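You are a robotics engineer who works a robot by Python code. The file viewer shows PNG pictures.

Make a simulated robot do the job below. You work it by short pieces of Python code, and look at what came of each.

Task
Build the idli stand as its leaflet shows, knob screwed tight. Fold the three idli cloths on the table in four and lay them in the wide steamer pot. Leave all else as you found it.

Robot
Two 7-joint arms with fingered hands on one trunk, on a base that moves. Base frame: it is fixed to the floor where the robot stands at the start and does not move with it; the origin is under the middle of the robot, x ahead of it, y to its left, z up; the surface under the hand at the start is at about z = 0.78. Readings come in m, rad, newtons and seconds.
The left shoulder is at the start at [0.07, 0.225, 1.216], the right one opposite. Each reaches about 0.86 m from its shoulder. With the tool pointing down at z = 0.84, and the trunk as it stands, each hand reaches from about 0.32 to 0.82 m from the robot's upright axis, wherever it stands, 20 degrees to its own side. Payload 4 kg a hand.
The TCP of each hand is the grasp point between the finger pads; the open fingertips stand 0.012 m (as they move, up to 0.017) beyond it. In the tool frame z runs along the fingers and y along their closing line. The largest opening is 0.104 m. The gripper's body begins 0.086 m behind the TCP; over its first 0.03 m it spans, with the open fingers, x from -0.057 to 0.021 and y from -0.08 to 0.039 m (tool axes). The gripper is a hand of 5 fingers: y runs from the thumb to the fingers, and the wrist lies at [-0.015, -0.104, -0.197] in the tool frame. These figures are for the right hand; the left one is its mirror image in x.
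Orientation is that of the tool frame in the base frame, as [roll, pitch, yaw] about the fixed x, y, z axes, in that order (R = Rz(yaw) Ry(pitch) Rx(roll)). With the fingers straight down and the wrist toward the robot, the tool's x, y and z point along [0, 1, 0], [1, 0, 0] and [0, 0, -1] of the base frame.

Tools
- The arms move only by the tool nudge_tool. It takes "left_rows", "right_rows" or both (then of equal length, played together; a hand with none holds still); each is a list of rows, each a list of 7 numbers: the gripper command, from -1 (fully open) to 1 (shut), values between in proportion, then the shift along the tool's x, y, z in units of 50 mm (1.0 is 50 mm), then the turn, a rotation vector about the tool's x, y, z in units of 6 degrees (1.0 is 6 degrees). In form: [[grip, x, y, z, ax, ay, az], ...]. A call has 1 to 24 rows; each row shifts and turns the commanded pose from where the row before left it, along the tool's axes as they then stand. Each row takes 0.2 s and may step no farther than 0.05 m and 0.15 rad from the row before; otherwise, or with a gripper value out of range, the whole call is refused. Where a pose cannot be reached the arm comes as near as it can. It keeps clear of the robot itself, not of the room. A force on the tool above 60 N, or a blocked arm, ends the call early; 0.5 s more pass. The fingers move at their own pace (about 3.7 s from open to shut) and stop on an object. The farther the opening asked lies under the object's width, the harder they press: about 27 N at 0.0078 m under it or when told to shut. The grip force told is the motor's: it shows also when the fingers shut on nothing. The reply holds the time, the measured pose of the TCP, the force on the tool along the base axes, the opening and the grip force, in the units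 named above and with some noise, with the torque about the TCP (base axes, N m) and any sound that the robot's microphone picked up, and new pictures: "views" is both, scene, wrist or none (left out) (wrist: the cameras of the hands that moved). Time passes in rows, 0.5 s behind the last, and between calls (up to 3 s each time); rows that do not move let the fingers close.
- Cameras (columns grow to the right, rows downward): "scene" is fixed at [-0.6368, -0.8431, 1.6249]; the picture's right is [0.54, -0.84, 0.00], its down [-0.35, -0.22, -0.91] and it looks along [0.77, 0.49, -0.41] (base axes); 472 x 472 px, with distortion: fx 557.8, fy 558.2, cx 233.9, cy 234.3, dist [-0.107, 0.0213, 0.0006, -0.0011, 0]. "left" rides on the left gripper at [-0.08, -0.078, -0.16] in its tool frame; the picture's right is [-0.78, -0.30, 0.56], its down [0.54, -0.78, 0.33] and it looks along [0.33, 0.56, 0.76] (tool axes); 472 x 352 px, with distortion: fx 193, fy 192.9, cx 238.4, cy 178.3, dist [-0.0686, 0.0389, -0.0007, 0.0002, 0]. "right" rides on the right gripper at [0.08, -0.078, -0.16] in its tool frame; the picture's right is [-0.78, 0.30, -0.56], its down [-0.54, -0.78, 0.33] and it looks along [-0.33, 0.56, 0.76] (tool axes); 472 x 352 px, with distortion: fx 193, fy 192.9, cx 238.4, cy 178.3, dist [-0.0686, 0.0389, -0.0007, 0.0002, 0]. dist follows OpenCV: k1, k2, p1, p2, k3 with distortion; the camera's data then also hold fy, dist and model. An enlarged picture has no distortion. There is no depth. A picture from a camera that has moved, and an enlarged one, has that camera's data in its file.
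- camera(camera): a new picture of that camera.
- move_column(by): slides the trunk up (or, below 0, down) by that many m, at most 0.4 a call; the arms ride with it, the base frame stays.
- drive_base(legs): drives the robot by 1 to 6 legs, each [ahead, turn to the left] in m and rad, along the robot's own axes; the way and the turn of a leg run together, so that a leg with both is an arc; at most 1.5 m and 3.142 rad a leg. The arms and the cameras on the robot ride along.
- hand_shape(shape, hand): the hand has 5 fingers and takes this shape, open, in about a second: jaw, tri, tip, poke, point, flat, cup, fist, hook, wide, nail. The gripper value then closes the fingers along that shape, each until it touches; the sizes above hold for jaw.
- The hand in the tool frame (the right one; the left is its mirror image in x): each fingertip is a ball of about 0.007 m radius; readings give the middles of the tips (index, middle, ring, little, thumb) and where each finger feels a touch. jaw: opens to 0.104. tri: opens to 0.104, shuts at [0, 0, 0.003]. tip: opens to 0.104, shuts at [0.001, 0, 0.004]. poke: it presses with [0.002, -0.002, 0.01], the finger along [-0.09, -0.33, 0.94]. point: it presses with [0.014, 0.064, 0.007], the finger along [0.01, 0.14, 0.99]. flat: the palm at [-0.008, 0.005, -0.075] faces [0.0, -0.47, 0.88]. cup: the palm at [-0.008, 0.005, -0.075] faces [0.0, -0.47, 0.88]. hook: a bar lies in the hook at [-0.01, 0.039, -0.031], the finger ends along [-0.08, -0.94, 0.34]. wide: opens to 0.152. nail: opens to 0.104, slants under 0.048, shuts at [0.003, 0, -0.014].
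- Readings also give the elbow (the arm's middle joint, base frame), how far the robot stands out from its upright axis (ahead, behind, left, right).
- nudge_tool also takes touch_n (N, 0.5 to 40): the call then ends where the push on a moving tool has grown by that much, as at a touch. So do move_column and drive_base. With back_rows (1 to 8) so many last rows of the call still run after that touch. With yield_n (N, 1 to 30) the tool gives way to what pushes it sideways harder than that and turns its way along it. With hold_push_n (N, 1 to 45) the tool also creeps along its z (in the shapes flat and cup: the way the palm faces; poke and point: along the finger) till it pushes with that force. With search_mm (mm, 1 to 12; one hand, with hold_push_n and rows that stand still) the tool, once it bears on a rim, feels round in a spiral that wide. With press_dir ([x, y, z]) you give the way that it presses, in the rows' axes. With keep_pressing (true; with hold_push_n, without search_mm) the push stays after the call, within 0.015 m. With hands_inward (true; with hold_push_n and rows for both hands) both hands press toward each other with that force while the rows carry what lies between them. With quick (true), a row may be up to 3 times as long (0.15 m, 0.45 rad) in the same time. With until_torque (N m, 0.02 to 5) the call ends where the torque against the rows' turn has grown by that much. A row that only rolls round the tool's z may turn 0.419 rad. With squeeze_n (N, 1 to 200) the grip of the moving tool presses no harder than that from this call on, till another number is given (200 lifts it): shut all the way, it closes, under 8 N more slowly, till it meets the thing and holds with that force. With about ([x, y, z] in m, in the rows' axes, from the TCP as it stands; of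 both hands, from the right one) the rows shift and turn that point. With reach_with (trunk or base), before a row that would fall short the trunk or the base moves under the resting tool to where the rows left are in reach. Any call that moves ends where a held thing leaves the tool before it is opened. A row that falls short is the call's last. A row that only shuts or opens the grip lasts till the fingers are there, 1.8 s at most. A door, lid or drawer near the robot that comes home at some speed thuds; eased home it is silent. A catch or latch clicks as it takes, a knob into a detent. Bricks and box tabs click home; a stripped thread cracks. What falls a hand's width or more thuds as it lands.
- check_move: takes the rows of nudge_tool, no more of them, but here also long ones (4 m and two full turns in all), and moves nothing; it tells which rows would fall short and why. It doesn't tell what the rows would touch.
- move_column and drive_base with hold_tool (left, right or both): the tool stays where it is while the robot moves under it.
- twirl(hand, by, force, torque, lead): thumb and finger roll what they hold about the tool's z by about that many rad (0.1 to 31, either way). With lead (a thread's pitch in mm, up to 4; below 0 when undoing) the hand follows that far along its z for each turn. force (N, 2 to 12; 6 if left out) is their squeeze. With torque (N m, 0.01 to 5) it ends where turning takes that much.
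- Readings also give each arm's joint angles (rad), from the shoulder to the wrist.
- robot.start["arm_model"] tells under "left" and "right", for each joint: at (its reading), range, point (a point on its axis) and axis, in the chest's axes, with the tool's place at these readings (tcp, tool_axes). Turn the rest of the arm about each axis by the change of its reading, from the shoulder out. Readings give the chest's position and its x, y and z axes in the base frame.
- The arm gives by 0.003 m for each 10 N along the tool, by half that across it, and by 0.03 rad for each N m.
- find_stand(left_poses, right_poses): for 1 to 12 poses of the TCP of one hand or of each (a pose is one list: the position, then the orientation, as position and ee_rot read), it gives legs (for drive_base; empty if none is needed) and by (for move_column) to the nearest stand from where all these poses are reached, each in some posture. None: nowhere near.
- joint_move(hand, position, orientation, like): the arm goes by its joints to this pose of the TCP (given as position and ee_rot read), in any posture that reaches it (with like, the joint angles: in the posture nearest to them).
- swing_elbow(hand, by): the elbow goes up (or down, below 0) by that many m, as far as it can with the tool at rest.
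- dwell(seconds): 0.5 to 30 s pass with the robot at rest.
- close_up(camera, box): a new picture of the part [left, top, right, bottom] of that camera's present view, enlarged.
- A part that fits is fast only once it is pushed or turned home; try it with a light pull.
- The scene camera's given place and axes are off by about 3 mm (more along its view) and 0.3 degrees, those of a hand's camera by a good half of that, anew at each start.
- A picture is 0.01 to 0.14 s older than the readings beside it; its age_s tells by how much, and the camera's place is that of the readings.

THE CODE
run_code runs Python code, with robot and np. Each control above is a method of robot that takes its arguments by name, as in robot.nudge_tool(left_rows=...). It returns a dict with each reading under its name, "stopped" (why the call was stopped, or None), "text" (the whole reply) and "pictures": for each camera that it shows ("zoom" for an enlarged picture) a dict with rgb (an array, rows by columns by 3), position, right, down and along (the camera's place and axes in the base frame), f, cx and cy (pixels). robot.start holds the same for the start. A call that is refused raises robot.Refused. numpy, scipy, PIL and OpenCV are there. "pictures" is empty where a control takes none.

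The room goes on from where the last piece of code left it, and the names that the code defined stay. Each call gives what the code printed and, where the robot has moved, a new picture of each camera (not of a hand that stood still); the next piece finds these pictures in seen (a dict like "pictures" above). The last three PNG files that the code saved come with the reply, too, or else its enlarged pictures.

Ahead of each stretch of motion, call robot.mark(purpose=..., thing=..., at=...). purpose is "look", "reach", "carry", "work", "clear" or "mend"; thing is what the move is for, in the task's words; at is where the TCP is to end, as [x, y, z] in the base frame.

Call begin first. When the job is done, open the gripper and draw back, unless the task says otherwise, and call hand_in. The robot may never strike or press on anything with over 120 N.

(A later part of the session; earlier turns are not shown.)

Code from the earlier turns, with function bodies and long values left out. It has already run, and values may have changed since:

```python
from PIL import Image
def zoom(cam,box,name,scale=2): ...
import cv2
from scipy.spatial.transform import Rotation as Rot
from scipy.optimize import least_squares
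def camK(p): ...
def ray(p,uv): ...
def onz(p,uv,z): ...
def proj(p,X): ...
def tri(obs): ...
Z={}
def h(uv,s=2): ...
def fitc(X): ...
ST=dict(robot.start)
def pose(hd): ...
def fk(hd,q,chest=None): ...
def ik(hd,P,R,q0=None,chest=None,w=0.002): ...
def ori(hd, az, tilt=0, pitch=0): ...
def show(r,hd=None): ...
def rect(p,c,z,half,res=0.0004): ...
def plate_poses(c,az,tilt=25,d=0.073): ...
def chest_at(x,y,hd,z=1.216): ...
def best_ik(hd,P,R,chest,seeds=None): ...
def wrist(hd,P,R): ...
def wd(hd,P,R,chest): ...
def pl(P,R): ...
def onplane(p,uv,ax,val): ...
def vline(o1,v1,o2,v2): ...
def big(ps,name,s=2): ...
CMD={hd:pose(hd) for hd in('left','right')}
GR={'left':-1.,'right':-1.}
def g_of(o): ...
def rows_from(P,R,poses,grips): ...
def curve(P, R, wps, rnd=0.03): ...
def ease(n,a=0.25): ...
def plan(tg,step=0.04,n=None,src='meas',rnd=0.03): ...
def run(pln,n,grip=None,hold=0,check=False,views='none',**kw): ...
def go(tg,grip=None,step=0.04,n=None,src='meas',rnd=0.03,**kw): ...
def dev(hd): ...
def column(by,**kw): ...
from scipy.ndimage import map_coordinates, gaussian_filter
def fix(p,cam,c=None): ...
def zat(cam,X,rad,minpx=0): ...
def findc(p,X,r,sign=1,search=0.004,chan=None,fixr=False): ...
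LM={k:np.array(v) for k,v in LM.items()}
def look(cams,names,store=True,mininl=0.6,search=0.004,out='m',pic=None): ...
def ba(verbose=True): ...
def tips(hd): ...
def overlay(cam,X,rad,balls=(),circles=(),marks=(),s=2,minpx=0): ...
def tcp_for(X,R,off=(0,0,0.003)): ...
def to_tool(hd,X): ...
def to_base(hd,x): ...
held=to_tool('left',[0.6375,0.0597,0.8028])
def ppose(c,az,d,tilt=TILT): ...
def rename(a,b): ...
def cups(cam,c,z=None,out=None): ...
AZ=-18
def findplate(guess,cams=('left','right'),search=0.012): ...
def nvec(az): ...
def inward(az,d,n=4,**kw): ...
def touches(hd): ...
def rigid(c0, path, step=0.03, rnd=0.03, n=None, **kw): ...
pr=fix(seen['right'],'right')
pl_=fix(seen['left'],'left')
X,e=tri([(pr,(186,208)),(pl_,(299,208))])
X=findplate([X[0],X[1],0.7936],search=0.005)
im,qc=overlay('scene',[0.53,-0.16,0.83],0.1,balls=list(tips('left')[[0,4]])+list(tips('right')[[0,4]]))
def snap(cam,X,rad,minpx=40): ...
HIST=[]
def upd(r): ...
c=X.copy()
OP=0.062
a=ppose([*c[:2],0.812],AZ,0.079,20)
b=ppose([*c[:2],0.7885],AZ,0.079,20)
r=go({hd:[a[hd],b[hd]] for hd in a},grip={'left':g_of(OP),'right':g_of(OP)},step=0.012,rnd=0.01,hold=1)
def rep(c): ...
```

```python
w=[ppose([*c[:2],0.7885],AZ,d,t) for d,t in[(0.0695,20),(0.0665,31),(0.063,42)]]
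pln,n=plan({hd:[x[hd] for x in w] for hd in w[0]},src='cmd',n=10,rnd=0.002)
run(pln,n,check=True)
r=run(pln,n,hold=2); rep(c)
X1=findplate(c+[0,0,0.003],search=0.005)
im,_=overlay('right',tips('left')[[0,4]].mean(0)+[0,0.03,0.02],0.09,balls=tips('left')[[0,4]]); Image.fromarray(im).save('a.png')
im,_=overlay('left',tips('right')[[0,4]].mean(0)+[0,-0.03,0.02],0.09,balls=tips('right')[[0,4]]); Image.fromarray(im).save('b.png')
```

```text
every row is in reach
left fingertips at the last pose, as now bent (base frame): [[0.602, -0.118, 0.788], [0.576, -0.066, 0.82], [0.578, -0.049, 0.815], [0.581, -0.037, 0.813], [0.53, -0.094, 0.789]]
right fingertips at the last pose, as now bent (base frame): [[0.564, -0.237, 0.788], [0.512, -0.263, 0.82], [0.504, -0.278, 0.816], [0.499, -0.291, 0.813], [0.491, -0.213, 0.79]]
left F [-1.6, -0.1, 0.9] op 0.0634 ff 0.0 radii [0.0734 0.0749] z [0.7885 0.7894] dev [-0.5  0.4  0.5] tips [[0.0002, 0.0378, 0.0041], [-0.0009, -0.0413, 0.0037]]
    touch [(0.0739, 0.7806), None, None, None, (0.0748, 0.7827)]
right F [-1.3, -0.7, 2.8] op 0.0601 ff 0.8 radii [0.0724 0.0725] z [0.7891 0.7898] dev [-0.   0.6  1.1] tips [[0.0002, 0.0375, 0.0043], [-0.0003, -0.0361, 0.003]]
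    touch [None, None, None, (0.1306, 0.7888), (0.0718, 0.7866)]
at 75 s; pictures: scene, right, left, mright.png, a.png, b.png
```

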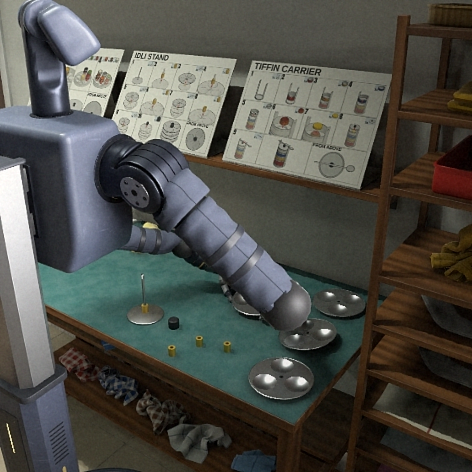

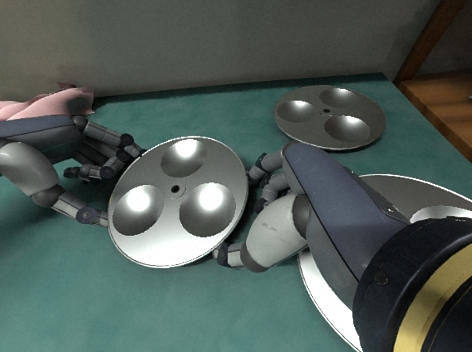

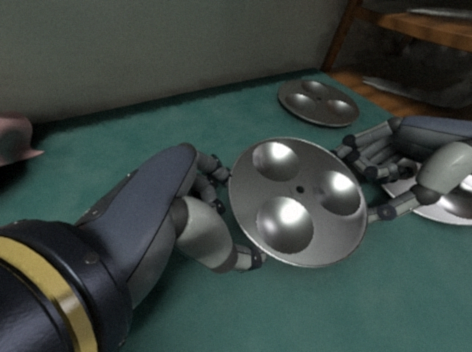

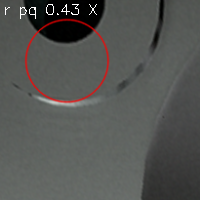

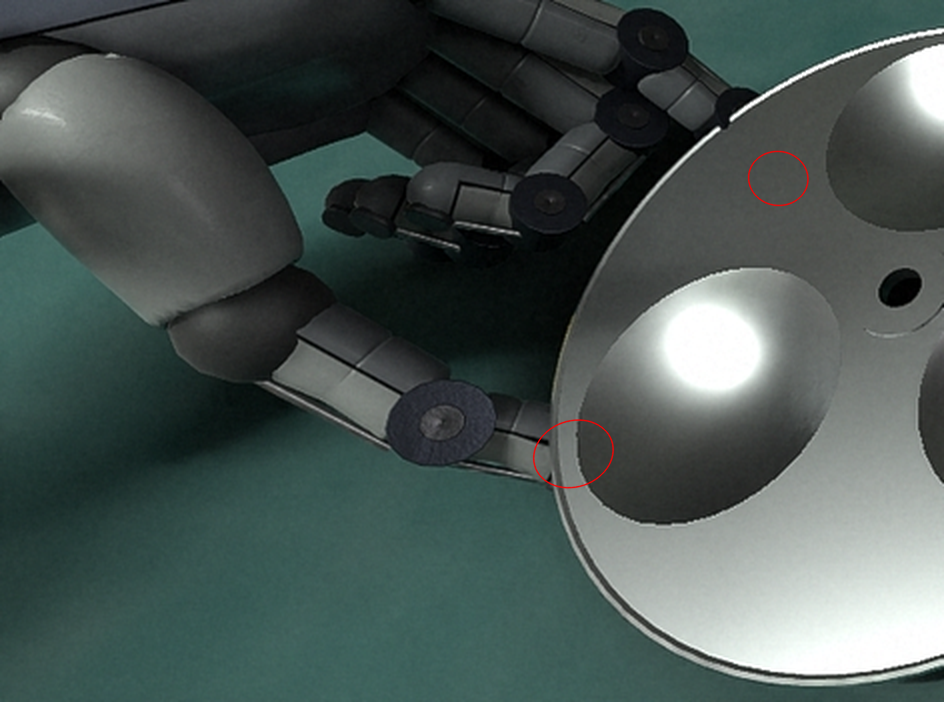

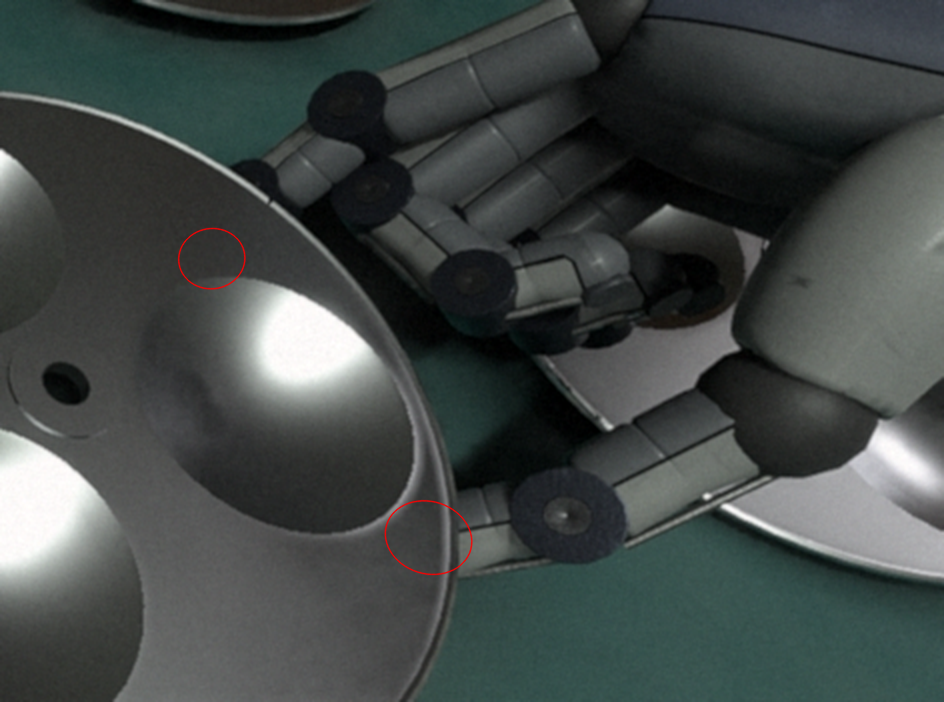

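```python
robot.mark(purpose='carry',thing='idli plate',at=[*map(float,LM['rod'][:2]),0.818])
pr=fix(seen['right'],'right'); pl_=fix(seen['left'],'left')
X,e=tri([(pr,(175.5,188.5)),(pl_,(300,189))]); print(X,e)
r=rigid(X,[(X+[0,0,0.03],0)],step=0.01); print(r['stopped']); rep(X)
X2=findplate(X+[0,0,0.03],search=0.006)
def platepose(X,az0=None,cams=('left','right'),out='a'):
    # fit centre, tilt and cup direction to cup edges and the hole in both hand cameras
    X=np.array(X,float); ps=[fix(zat(cam,X,0.088),cam) for cam in cams]
    if az0 is None: az0=cups(cams[-1],X,X[2]-0.001)[0]
    G=[gaussian_filter(np.log(p['rgb'].astype(float).mean(2)+15),0.8) for p in ps]
    a=np.linspace(0,2*np.pi,48,endpoint=False); U=np.c_[np.cos(a),np.sin(a),0*a]
    def frame(v): return Rot.from_rotvec([v[3],v[4],0]).as_matrix()@Rot.from_euler('z',v[5]).as_matrix()
    circ=[(np.array([0.0430*np.cos(b),0.0430*np.sin(b),-0.0012]),0.0280) for b in np.radians([0,120,240])]+[(np.zeros(3),0.0047)]
    v=np.r_[X,0,0,np.radians(az0)]
    for w in (0.004,0.0025,0.0012):
        E=[];F=frame(v)
        for p,g in zip(ps,G):
            for ci,(C,rr) in enumerate(circ):
                ww=min(w,0.002) if ci==3 else w
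                t=np.linspace(-ww,ww,25); pts=v[:3]+(C+U[:,None,:]*(rr+t)[None,:,None])@F.T
                uv=proj(p,pts.reshape(-1,3)).reshape(48,25,2); pr_=map_coordinates(g,[uv[...,1],uv[...,0]],order=1,mode='nearest')
                d=np.abs(np.gradient(pr_,axis=1))/(t[1]-t[0])*0.001; k=d.argmax(1); ok=(k>0)&(k<24)&(d.max(1)>0.08)
                if ok.sum()>3: o,dirs=ray(p,uv[np.arange(48),k][ok]); E.append((o,dirs,ci))
        def f(v):
            F=frame(v); out=[]
            for o,dirs,ci in E:
                C,rr=circ[ci]; oo=F.T@(o-v[:3])-C; dd=dirs@F; q=oo-dd*(oo[2]/dd[:,2])[:,None]
                out.append(np.linalg.norm(q[:,:2],axis=1)-rr)
            return np.concatenate(out)*1000
        s=least_squares(f,v,loss='cauchy',f_scale=0.35,x_scale=[1e-3]*3+[0.02]*3); v=s.x
    F=frame(v); ims=[]
    for p in ps:
        im=p['rgb'].copy()
        for C,rr in circ+[(np.array([0,0,-0.0012]),0.076)]: cv2.polylines(im,[np.int32(proj(p,v[:3]+(C+U*rr)@F.T)*16)],True,(255,0,0),1,cv2.LINE_AA,4)
        ims.append(im)
    H=max(i.shape[0] for i in ims); Image.fromarray(np.hstack([np.pad(i,((0,H-i.shape[0]),(0,0),(0,0))) for i in ims])).save(out+'.png')
    print('plate',v[:3],'tilt x,y deg',np.round(np.degrees(v[3:5]),1),'cups az %.1f'%(np.degrees(v[5])%120),'inl',round(np.mean(np.abs(s.fun)<0.5),2),len(s.fun))
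    return v
v=platepose(X2)
```

```text
[ 0.5534 -0.1666  0.8053] [[0.0, -0.1], [0.0, 0.1]]
None
left F [-0.3, -0.4, -1.5] op 0.0624 ff 0.0 radii [0.0691 0.0765] z [0.8183 0.8198] dev [-0.1 -0.   0.3] tips [[0.0002, 0.0378, 0.0041], [-0.0004, -0.0391, 0.0024]]
    touch [None, None, None, None, (0.0759, 0.8297)]
right F [-0.1, -0.7, -1.1] op 0.0564 ff 1.2 radii [0.0708 0.0777] z [0.8179 0.8192] dev [-0.5 -0.2  0.4] tips [[-0.0005, 0.0351, 0.0043], [-0.0003, -0.0361, 0.003]]
    touch [(0.0719, 0.8305), None, None, None, (0.0775, 0.8299)]
Traceback (most recent call last):
  File "code37", line 40, in <module>
    v=platepose(X2)
  File "code37", line 9, in platepose
    X=np.array(X,float); ps=[fix(zat(cam,X,0.088),cam) for cam in cams]
                                 ~~~^^^^^^^^^^^^^
  File "code16", line 15, in zat
    uv=proj(p,pts); H,W=p['rgb'].shape[:2]; c=proj(p,X)
                                              ~~~~^^^^^
  File "code5", line 24, in proj
    K,d,R,o=camK(p); X=np.array(X,float).reshape(-1,3)
                       ~~~~~~~~~~~~~~~~~~~~~~~~~^^^^^^
ValueError: cannot reshape array of size 1 into shape (3)
at 76 s; pictures: scene, right, left, mleft.png, mright.png
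```

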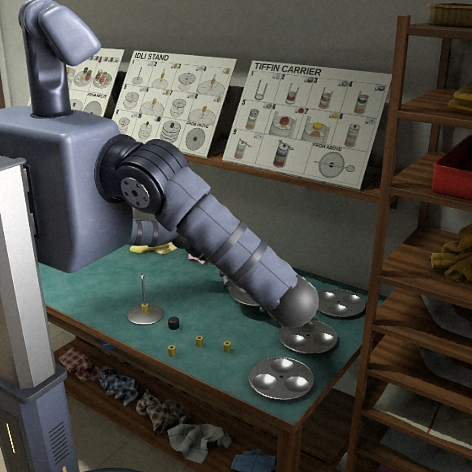

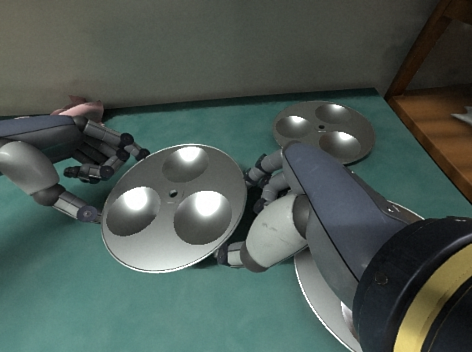

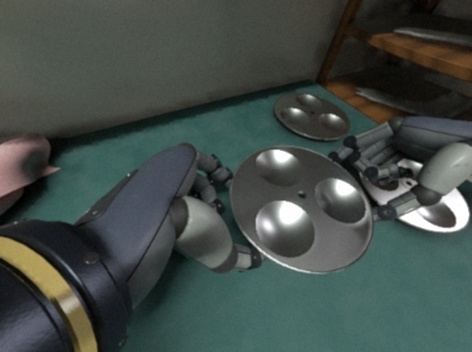

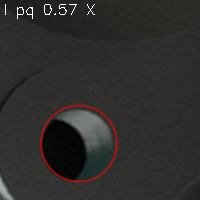

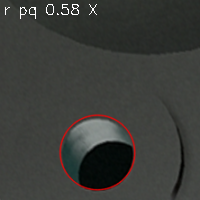

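```python
pr=fix(seen['right'],'right'); pl_=fix(seen['left'],'left')
X2,e=tri([(pr,(173,193)),(pl_,(301.5,194))]); print(X2,e)
v=platepose(X2)
look(['scene'],['p2','p3','p4'],store=False,search=0.008)
```

```text
[ 0.5486 -0.165   0.8334] [[0.1, -0.4], [0.1, 0.4]]
plate [ 0.5481 -0.1652  0.8333] tilt x,y deg [0.1 0.2] cups az 111.5 inl 0.78 360
scene p2 [ 0.4812 -0.3578  0.7935] d_mm [-3.   2.4] r 4.68 inl 0.99
scene p3 [ 0.2954 -0.3791  0.7935] d_mm [-0.2 -0.1] r 4.69 inl 1.00
scene p4 [ 0.6795 -0.3599  0.7935] d_mm [0.1 0.1] r 4.64 inl 1.00
at 76 s; pictures: a.png, m.png
```

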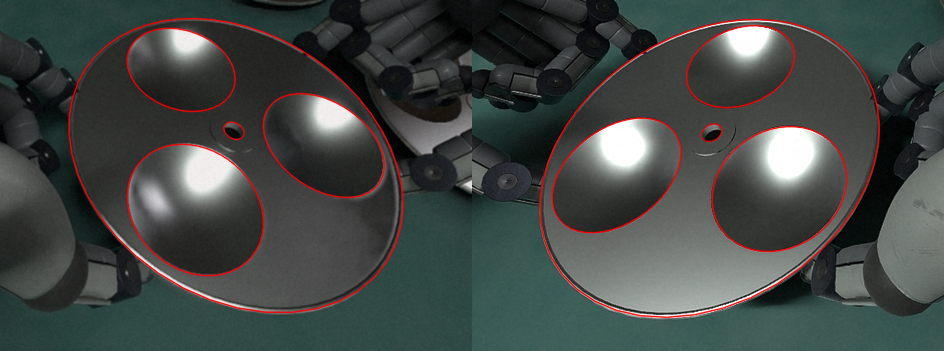

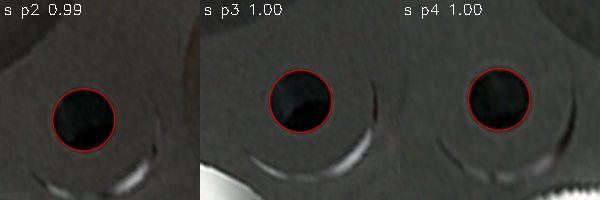

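```python
LM['p2']=np.array([0.4812,-0.3578,0.7935]); rename('p2','pb'); LM['pb']=np.array([0.4842,-0.3602,0.7935]); LM['p2']=np.array([0.4812,-0.3578,0.7935])
im,_=overlay('scene',[*LM['rod'][:2],0.88],0.04,circles=[(LM['rod'],0.003)],minpx=60,s=1); Image.fromarray(im).save('b.png')
c0=v[:3].copy(); rod=LM['rod']; DY=28
path=[(c0+[-0.02,0.03,0.075],4),(np.array([0.43,0.02,0.948]),DY-6),(np.array([rod[0]+0.01,rod[1],0.945]),DY),(np.array([rod[0],rod[1],0.928]),DY)]
rigid(c0,path,step=0.025,check=True)
r=rigid(c0,path,step=0.025,rnd=0.04); AZ=AZ+DY; show(r); rep(rod)
v=platepose([rod[0],rod[1],0.928],111.5+DY)
```

```text
every row is in reach
left fingertips at the last pose, as now bent (base frame): [[0.369, 0.141, 0.913], [0.32, 0.173, 0.945], [0.314, 0.19, 0.94], [0.311, 0.203, 0.938], [0.293, 0.128, 0.914]]
right fingertips at the last pose, as now bent (base frame): [[0.387, 0.017, 0.914], [0.356, -0.031, 0.947], [0.356, -0.049, 0.942], [0.357, -0.061, 0.939], [0.317, 0.004, 0.914]]
t 80.9 stopped None
left pos [0.3304, 0.1373, 0.9155] rot [3.137, 0.733, 1.739] F [0.5, 0.3, -0.6] T [-0.18, -0.16, -0.16] open 0.065 ff 0.0 elbow [-0.051, 0.435, 1.0911] q [-0.571, 0.705, -0.271, 2.304, 0.283, -0.571, 1.114]
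right pos [0.3533, 0.0087, 0.9168] rot [-3.139, -0.735, 1.747] F [1.2, -0.9, -1.2] T [0.29, 0.26, 0.31] open 0.0607 ff 0.1 elbow [0.163, -0.439, 1.082] q [0.351, 0.761, -1.208, 2.145, 0.152, -0.67, 1.529]
   left_touch [[-0.0067, 0.0383, -0.0052], None, None, None, None]
   right_touch [None, None, None, None, [0.0069, -0.0371, -0.0048]]
   left joints allow a turn about the tool's z of [5.411, -1.396]
   right joints allow a turn about the tool's z of [2.094, -5.585]
left F [0.5, 0.3, -0.6] op 0.065 ff 0.0 radii [0.0724 0.0731] z [0.9124 0.913 ] dev [-0.5  0.4 -0.3] tips [[0.0002, 0.0378, 0.0041], [-0.0006, -0.0382, 0.0037]]
    touch [(0.0735, 0.924), None, None, None, None]
right F [1.2, -0.9, -1.2] op 0.0607 ff 0.1 radii [0.0727 0.0753] z [0.9139 0.9144] dev [-0.3  0.5  1. ] tips [[0.0005, 0.0375, 0.0042], [-0.0008, -0.038, 0.0026]]
    touch [None, None, None, None, (0.0742, 0.9251)]
plate [0.3421 0.0739 0.928 ] tilt x,y deg [-0.1 -0.5] cups az 20.0 inl 0.81 358
at 81 s; pictures: scene, right, left, b.png, a.png
```

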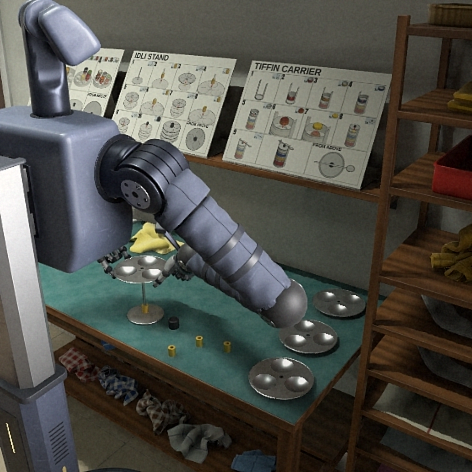

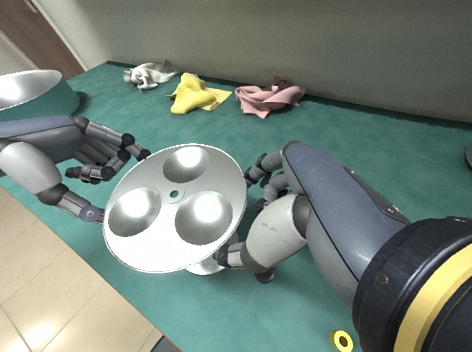

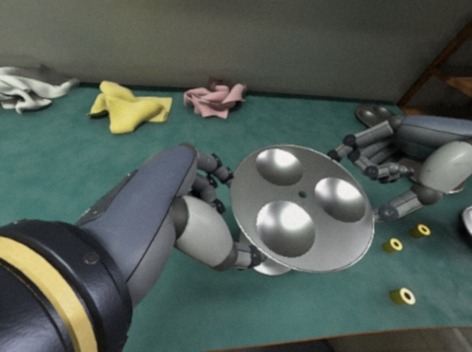

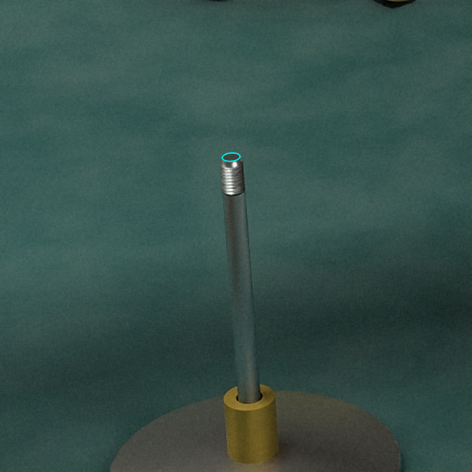

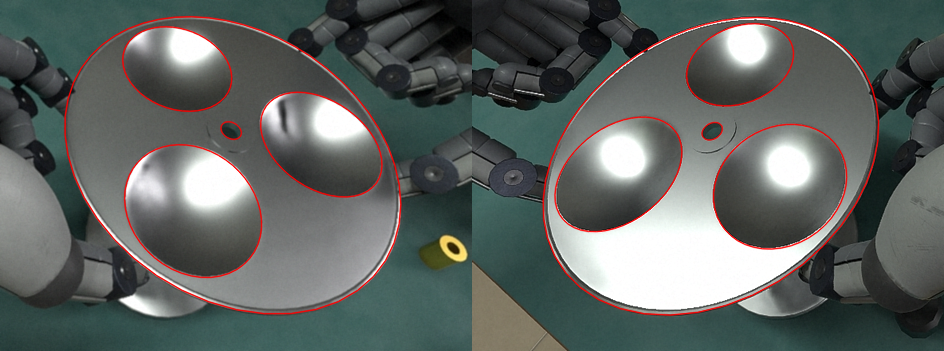

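```python
Z['pot0']=zoom('right',[0,40,130,140],'c'); Z['cl0']=zoom('right',[110,40,320,140],'d')
c0=v[:3].copy()
r=rigid(c0,[(np.array([rod[0],rod[1],0.904]),0)],step=0.006); print(r['stopped']); rep(rod)
big([zat('left',[rod[0],rod[1],0.906],0.02,50),zat('right',[rod[0],rod[1],0.906],0.02,50)],'b',1)
```

```text
None
left F [-0.8, 0.0, -0.6] op 0.0601 ff 0.0 radii [0.0718 0.0742] z [0.8886 0.8905] dev [ 0.  -0.1 -0.1] tips [[0.0002, 0.0378, 0.0041], [0.0, -0.0393, 0.0015]]
    touch [(0.0729, 0.9004), None, None, None, None]
right F [-0.5, -0.8, 0.1] op 0.0607 ff 0.5 radii [0.0734 0.0756] z [0.8896 0.8901] dev [0.  0.4 0.7] tips [[0.0005, 0.0375, 0.0042], [-0.0008, -0.038, 0.0026]]
    touch [None, None, None, None, (0.0746, 0.9001)]
at 82 s; pictures: scene, right, left, c.png, d.png, b.png
```

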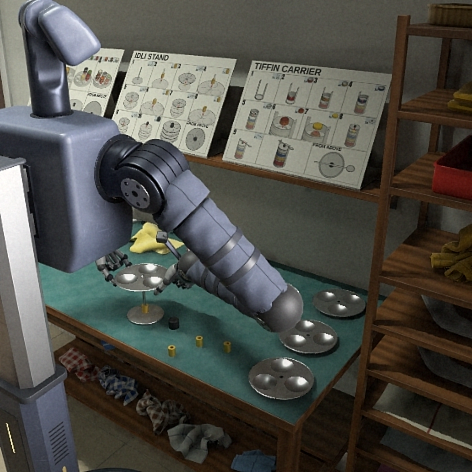

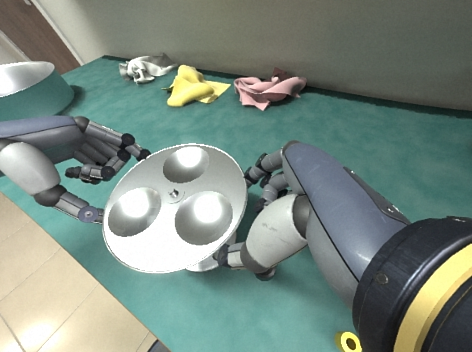

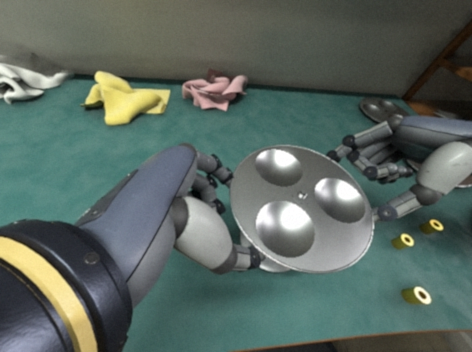

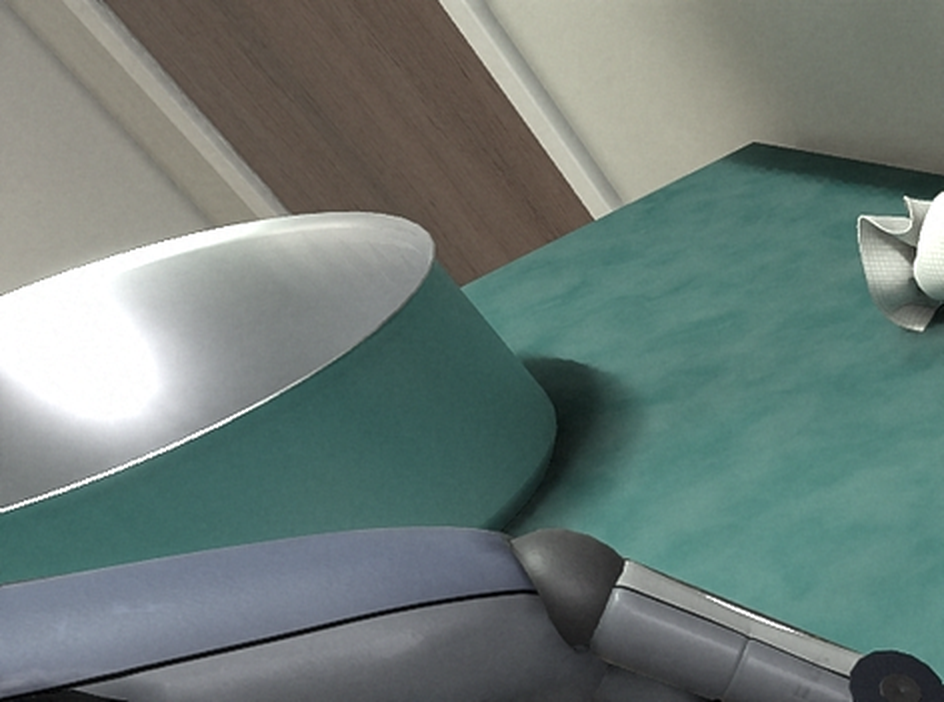

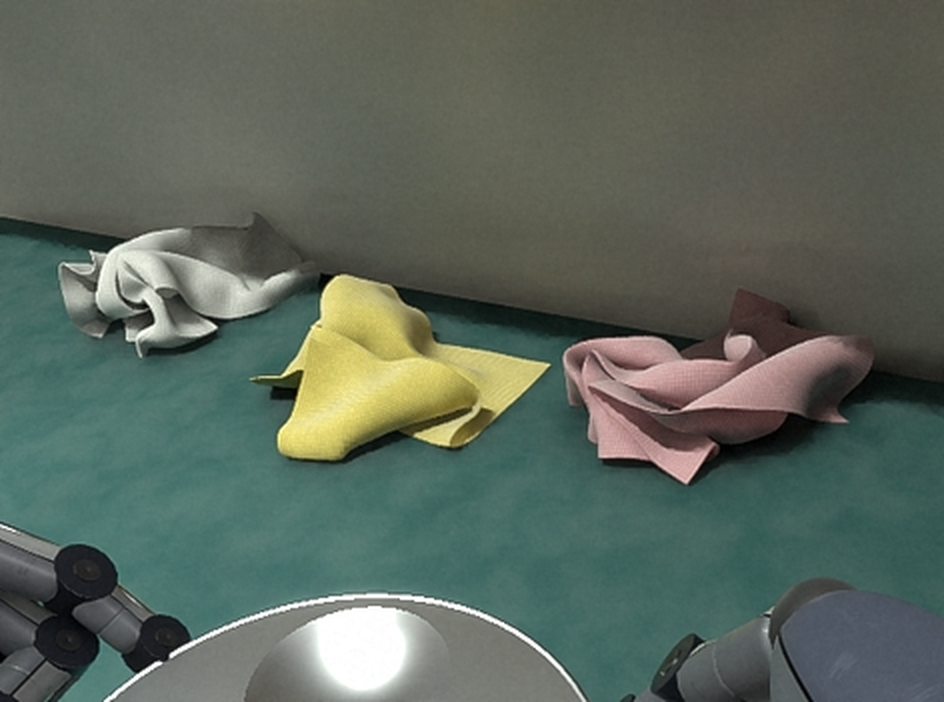

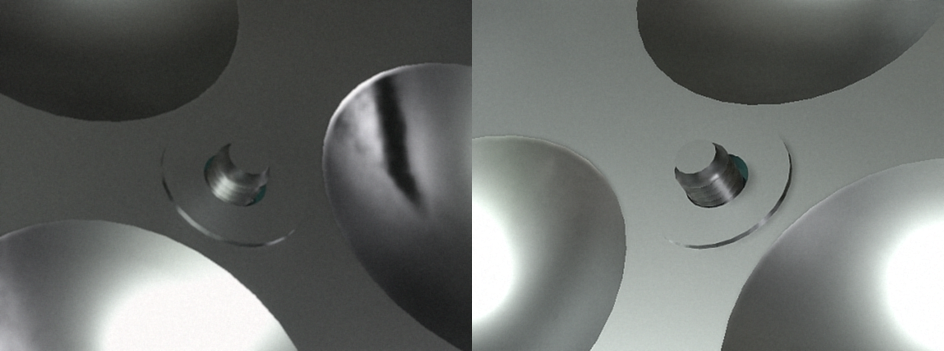

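```python
c0=np.array([rod[0],rod[1],0.904])
r=rigid(c0,[(np.array([rod[0],rod[1],0.8185]),0)],step=0.014); print(r['stopped']); rep(rod)
v=platepose([rod[0],rod[1],0.8185],140)
im,_=overlay('scene',[*LM['rod'][:2],0.83],0.12,circles=[(LM['rod'],0.003)],minpx=60,s=2); Image.fromarray(im).save('b.png')
```

```text
None
left F [0.0, -1.6, -0.3] op 0.0604 ff 0.1 radii [0.0721 0.0744] z [0.8034 0.8053] dev [0.1 0.2 0.2] tips [[0.0002, 0.0378, 0.0041], [0.0, -0.0393, 0.0015]]
    touch []
right F [-1.3, 0.6, -0.5] op 0.0611 ff 0.0 radii [0.0735 0.0748] z [0.8041 0.8048] dev [0.  0.2 0.7] tips [[0.0005, 0.0375, 0.0042], [-0.0001, -0.0374, 0.003]]
    touch []
plate [0.3425 0.0734 0.8186] tilt x,y deg [-0.2  0. ] cups az 19.7 inl 0.71 334
at 84 s; pictures: scene, right, left, a.png, b.png
```

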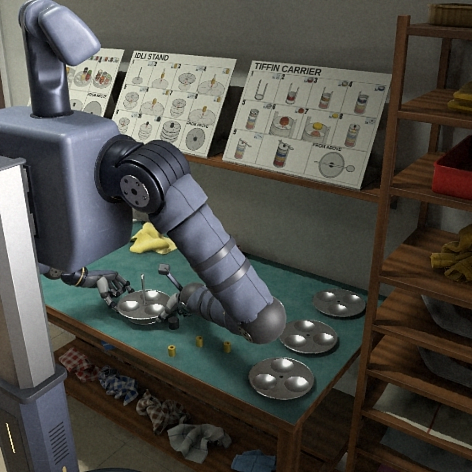

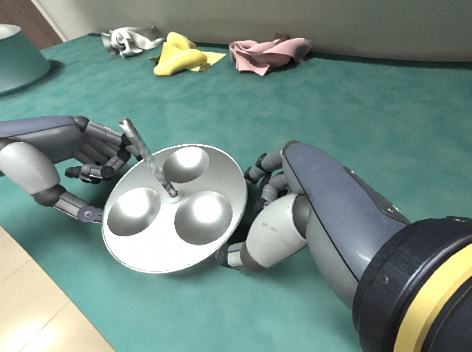

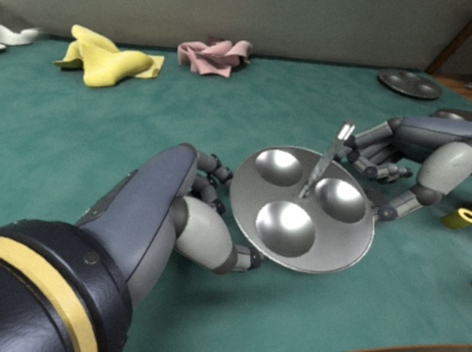

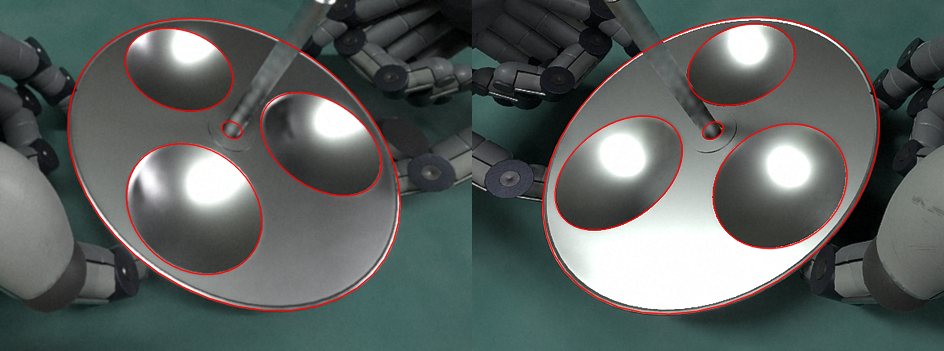

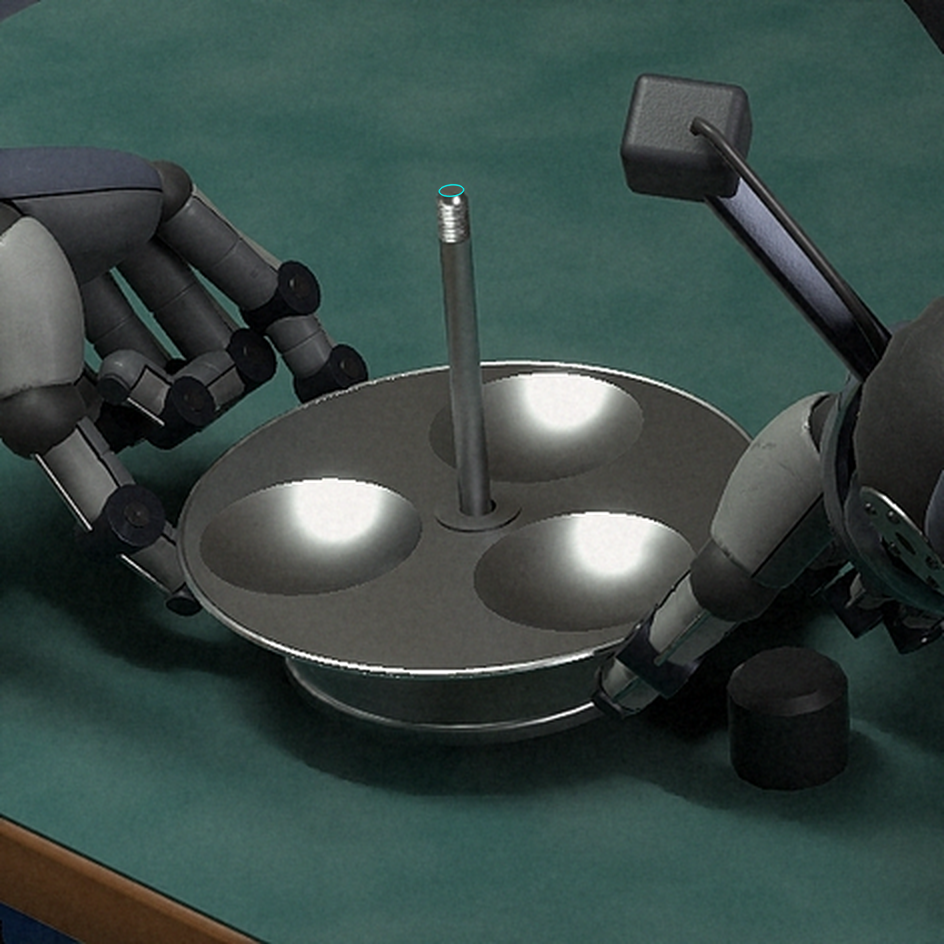

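```python
robot.mark(purpose='clear',thing='idli plate',at=list(map(float,pose('right')[0]-0.04*nvec(AZ)+[0,0,0.035])))
def release_wps(hd,az,up=0.035):
    P,R=CMD[hd]; s=1 if hd=='left' else -1; n=s*nvec(az)
    return [(P+0.015*n+[0,0,0.001],R),(P+0.04*n+[0,0,up],R)]
r=go({hd:release_wps(hd,AZ) for hd in CMD},src='cmd',step=0.012,rnd=0.004)
robot.mark(purpose='reach',thing='spacer',at=[*map(float,LM['s2'][:2]),0.797])
Rr=ori('right',20,28)
def spacer_hover(nm): return tcp_for([*LM[nm][:2],0.835],Rr,(0,0,0.003))
r=go({'right':[(np.array([0.335,-0.08,0.865]),ori('right',16,33)),(spacer_hover('s2'),Rr)],'left':[(CMD['left'][0]+[0,0.03,0.03],None)]},grip={'right':g_of(0.036)},step=0.03); show(r)
o=look(['right','left'],['s2','rod','knob','s3','s1'],mininl=0.85)
v=platepose([rod[0],rod[1],0.8185],140,cams=('left','scene'))
```

```text
t 87.7 stopped None
left pos [0.3243, 0.206, 0.8719] rot [3.137, 0.733, 1.737] F [-0.9, -1.1, -0.9] T [-0.11, -0.38, 0.05] open 0.0604 ff 0.1 elbow [-0.043, 0.479, 1.137] q [-0.656, 0.892, -0.218, 2.119, 0.405, -0.264, 1.121]
right pos [0.3093, -0.1368, 0.8377] rot [-3.14, -0.485, 1.915] F [-0.7, -0.8, -0.5] T [0.34, 0.2, 0.09] open 0.0353 ff 0.1 elbow [0.129, -0.512, 1.162] q [0.339, 1.11, -1.358, 2.075, 0.087, -0.372, 1.389]
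   left joints allow a turn about the tool's z of [5.236, -2.443]
   right joints allow a turn about the tool's z of [2.443, -5.236]
right s2 [ 0.3094 -0.1347  0.8022] d_mm [0.1 0.3] r 4.58 inl 1.00
right s1 [ 0.2397 -0.1009  0.8023] d_mm [0.  0.2] r 4.57 inl 1.00
left s2 [ 0.309  -0.1351  0.8022] d_mm [-0.3 -0. ] r 4.50 inl 0.99
plate [0.3426 0.0729 0.8184] tilt x,y deg [0.  0.2] cups az 19.8 inl 0.84 324
at 88 s; pictures: scene, right, left, m.png, a.png
```

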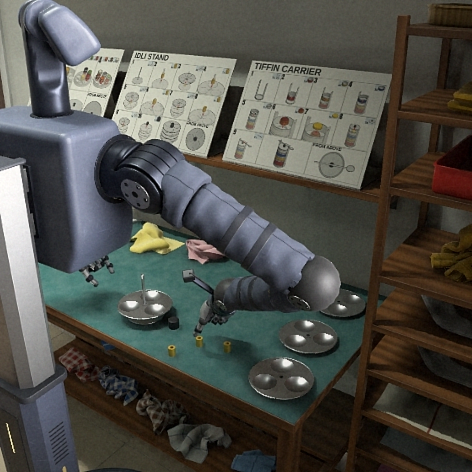

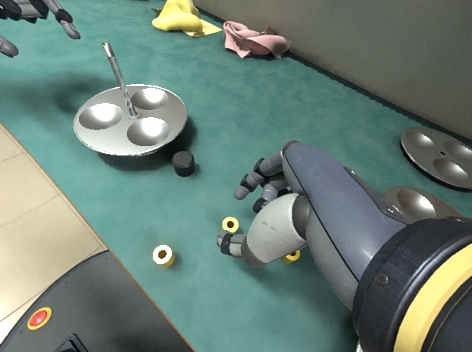

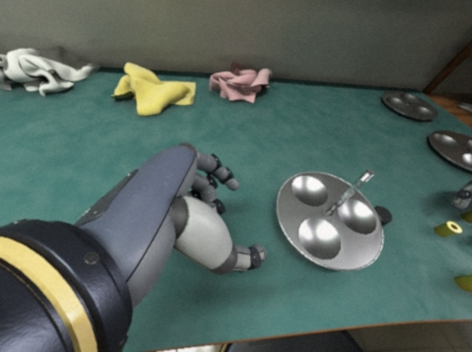

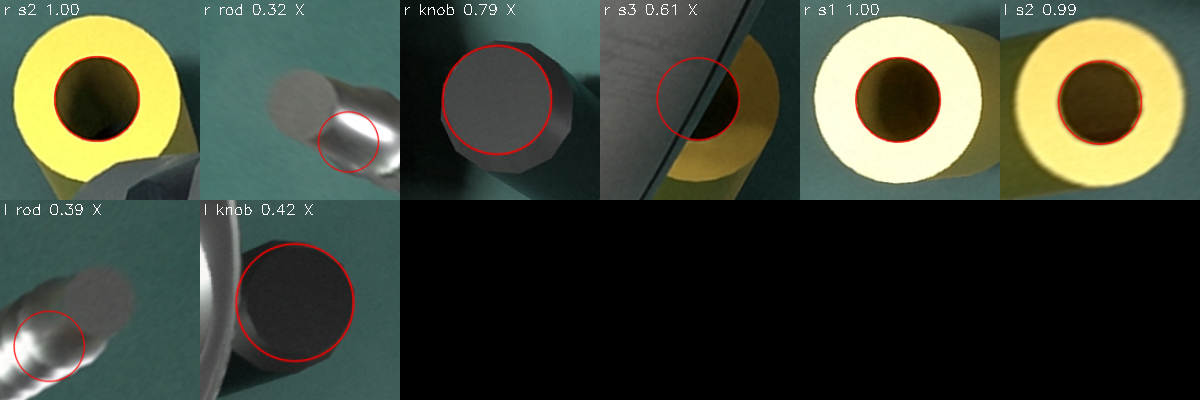

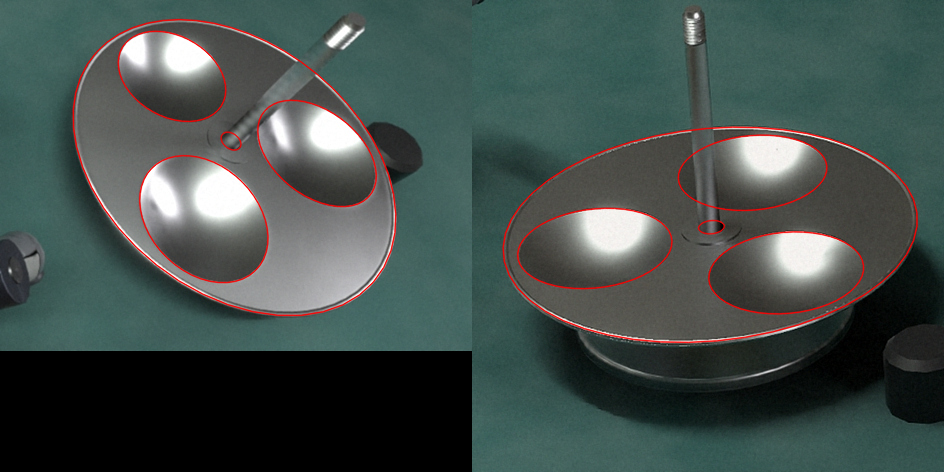

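```python
def grip_now(hd,g,rows=1,**kw):
    r=upd(robot.nudge_tool(**{hd+'_rows':[[float(g),0,0,0,0,0,0]]*rows},views='none',**kw)); GR[hd]=float(g); return r
def spacer_pick(nm):
    global held
    o=look(['right'],[nm],store=False); X=o['right',nm][0]
    Pg=tcp_for([*X[:2],0.7955],Rr,(-0.0002,0,0.003))
    r=go({'right':[(Pg,Rr)]},step=0.016); print('err',pose('right')[0]-Pg)
    o=look(['right'],[nm],store=False,search=0.003); assert np.linalg.norm(o['right',nm][0]-X)<0.0015
    r=grip_now('right',1,2,squeeze_n=10); print('open',r['right_opening'],'ff',r['right_finger_force'],r.get('right_touch'))
    o=look(['right'],[nm],store=False,search=0.003); held=to_tool('right',o['right',nm][0]); print('held',held)
def spacer_carry(seat):
    robot.mark(purpose='carry',thing='spacer',at=[*map(float,LM['rod'][:2]),seat+0.018])
    P,_=pose('right'); Pt=LM['rod']+[0,0,0.022+0.004]-Rr@held
    mid=np.array([(P[0]+Pt[0])/2,-0.04,0.945])
    r=go({'right':[(P+[0,0.005,0.05],Rr),(mid,Rr),(Pt+[0,-0.01,0.008],Rr),(Pt,Rr)]},step=0.03,rnd=0.04); print(r['stopped'],'err',pose('right')[0]-Pt)
    LM['sh']=to_base('right',held); o=look(['right','left'],['sh'],store=False,search=0.003)
    X,e=tri([(fix(dict(v[1]['p']),k[0]),v[1]['uv']) for k,v in o.items()]) if len(o)>1 else (o['right','sh'][0],0); print('top',X,e,'rod',LM['rod'])
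    ims=[overlay(cam,LM['rod']+[0,0,0.008],0.03,circles=[(X,0.009),(X-[0,0,0.022],0.009),(LM['rod'],0.003)],minpx=50,s=1)[0] for cam in('left','scene')]
    big([{'rgb':i} for i in ims],'a',1)
    return X
spacer_pick('s2'); Xs=spacer_carry(0.8185)
```

```text
right s2 [ 0.3094 -0.1347  0.8022] d_mm [0.1 0.3] r 4.58 inl 1.00
err [ 0.0005  0.001  -0.0002]
right s2 [ 0.3093 -0.1346  0.8022] d_mm [0.1 0.5] r 4.60 inl 1.00
open 0.0 ff 1.6 None
Traceback (most recent call last):
  File "code43", line 22, in <module>
    spacer_pick('s2'); Xs=spacer_carry(0.8185)
    ~~~~~~~~~~~^^^^^^
  File "code43", line 11, in spacer_pick
    o=look(['right'],[nm],store=False,search=0.003); held=to_tool('right',o['right',nm][0]); print('held',held)
                                                                          ~^^^^^^^^^^^^
KeyError: ('right', 's2')
at 91 s; pictures: scene, right, m.png
```

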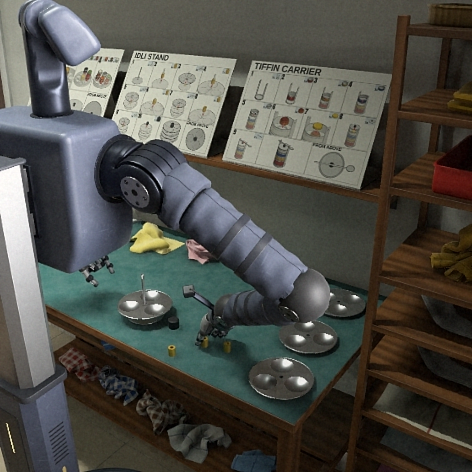

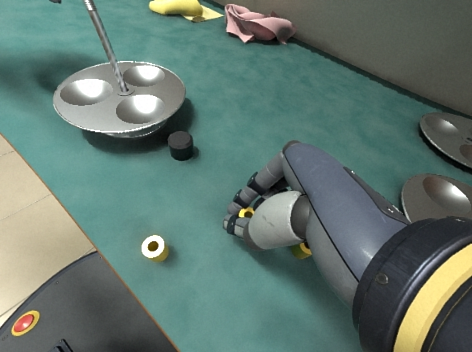

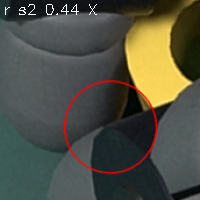

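```python
print(HIST[-2]['right_fingertips'],HIST[-2]['right_position'],HIST[-2]['right_opening']);print(HIST[-1]['text'])
T=tips('right'); print(T[[0,4]])
ims=[overlay(cam,LM['s2'],0.035,balls=T[[0,4]],circles=[(LM['s2'],0.009),(LM['s2']-[0,0,0.022],0.009)],minpx=50,s=2) for cam in('right','left','scene')]
for (im,q),nm in zip(ims,'abc'): Image.fromarray(im).save(nm+'.png')
```

```text
[[0.0008, 0.025, 0.0037], [-0.0098, -0.0048, -0.0468], [-0.0244, -0.0073, -0.0549], [-0.037, -0.0079, -0.0631], [-0.0002, -0.0263, 0.0026]] [0.3103, -0.1349, 0.798] 0.0353
time_s: 91.0
left_position: [0.3244, 0.2058, 0.8716]
left_ee_rot: [3.137, 0.733, 1.737]
left_contact_force: [-0.9, -1.2, -0.9]
left_mean force: [-0.89, -1.19, -0.9]
left_torque: [-0.12, -0.37, 0.06]
left_opening: 0.0604
left_finger_force: 0.0
left_shape: tip
left_fingertips: [[0.0002, 0.0378, 0.0041], [0.0083, -0.0038, -0.0473], [0.025, -0.007, -0.055], [0.0355, -0.0082, -0.0623], [0.0, -0.0393, 0.0015]]
left_joint angles: [-0.656, 0.89, -0.218, 2.119, 0.403, -0.264, 1.121]
left_elbow: [-0.043, 0.479, 1.136]
right_position: [0.3101, -0.1351, 0.7981]
right_ee_rot: [3.136, -0.487, 1.921]
right_contact_force: [1.1, -0.6, -1.2]
right_mean force: [1.15, -0.56, -1.14]
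right_torque: [0.38, 0.3, 0.33]
right_opening: 0.0
right_finger_force: 1.6
right_shape: tip
right_fingertips: [[0.0018, 0.0044, 0.0038], [-0.0098, -0.0048, -0.0468], [-0.0253, -0.0074, -0.0561], [-0.036, -0.0082, -0.0621], [0.0001, -0.0096, 0.0027]]
right_joint angles: [0.265, 1.03, -1.318, 1.939, 0.019, -0.3, 1.395]
right_elbow: [0.124, -0.498, 1.137]
right joints allow a turn about the tool's z of: [2.618, -5.236]
trunk travel left (down, up): [-0.811, 0.129]
robot x, y, heading: [0.0019, -0.0034, -0.0]
stands out: [0.38, 0.27, 0.56, 0.57]
chest position: [0.0001, 0.0, 1.3154]
chest axes: [[1.0, 0.0, -0.0001], [0.0, 1.0, 0.0], [0.0001, 0.0, 1.0]]
stopped in row 2 (right hand): the held thing left the tool; the commanded pose is now the measured one
[[ 0.3131 -0.1304  0.7956]
 [ 0.3006 -0.1371  0.7957]]
at 91 s; pictures: a.png, b.png, c.png
```

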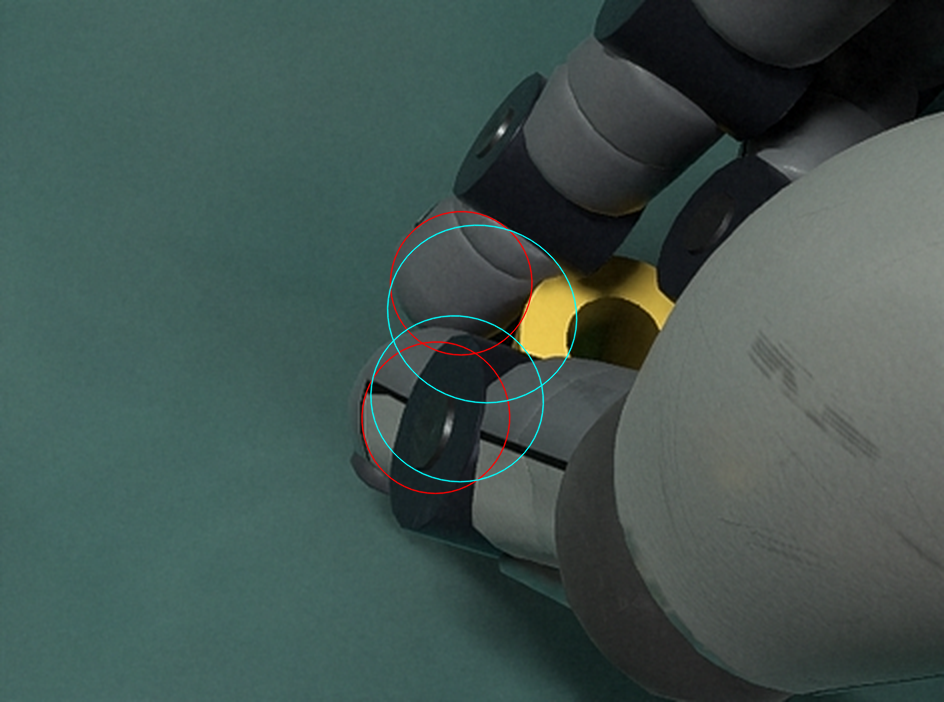

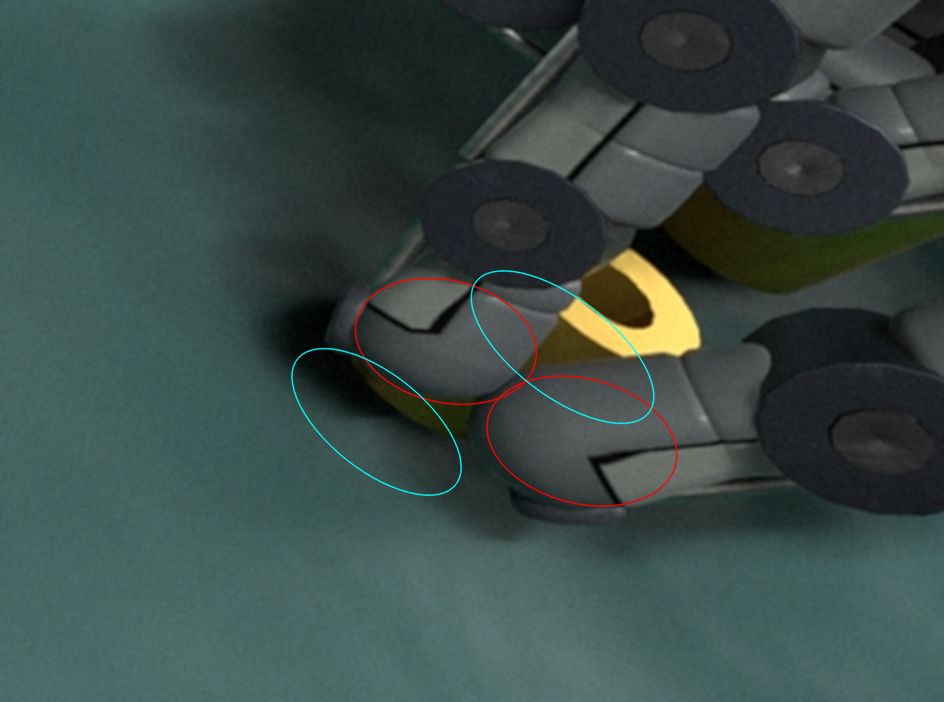

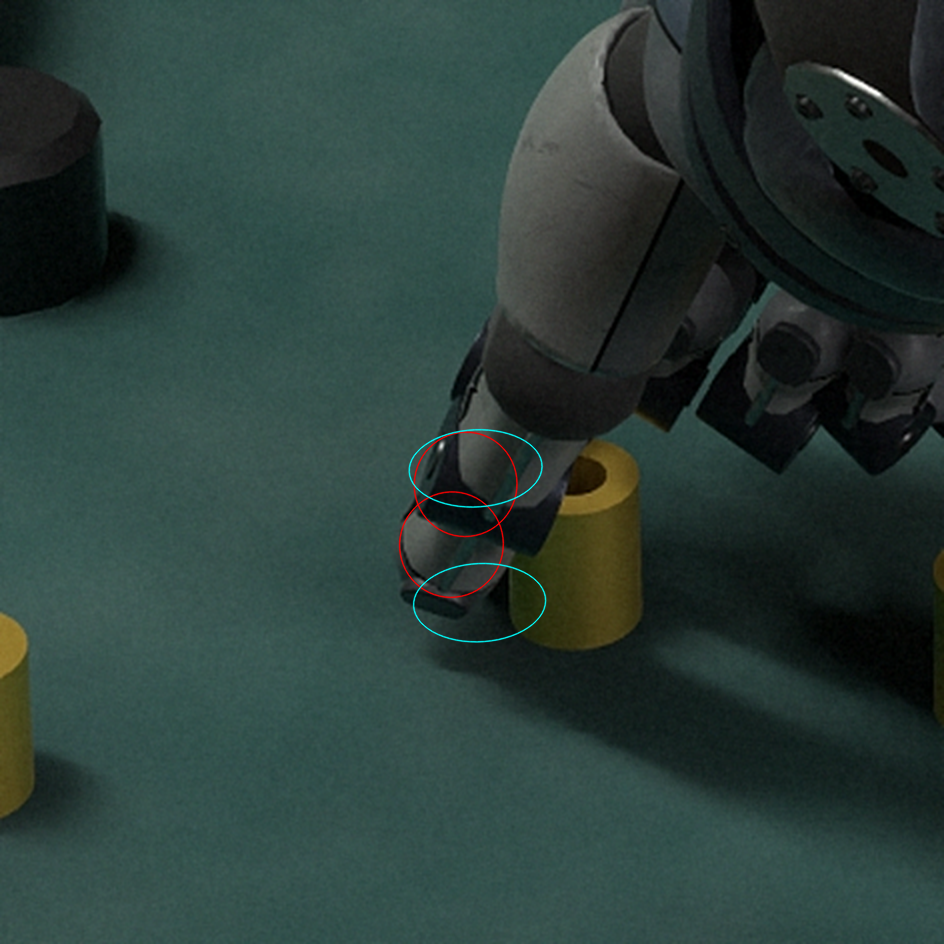

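```python
robot.mark(purpose='mend',thing='spacer',at=[0.315,-0.147,0.798])
X=onz(ims[2][1],h((578,477)),0.8022); print(X)
rename('s2','sb'); LM['s2']=X
P,_=pose('right')
r=grip_now('right',g_of(0.036))
o=look(['right','scene','left'],['s2'],store=False,search=0.004)
```

```text
[ 0.3151 -0.148   0.8022]
right s2 [ 0.3153 -0.1468  0.8022] d_mm [0.2 1.2] r 4.61 inl 1.00
left s2 [ 0.3149 -0.1475  0.8022] d_mm [-0.2  0.5] r 4.51 inl 0.99
at 92 s; pictures: scene, right, m.png
```

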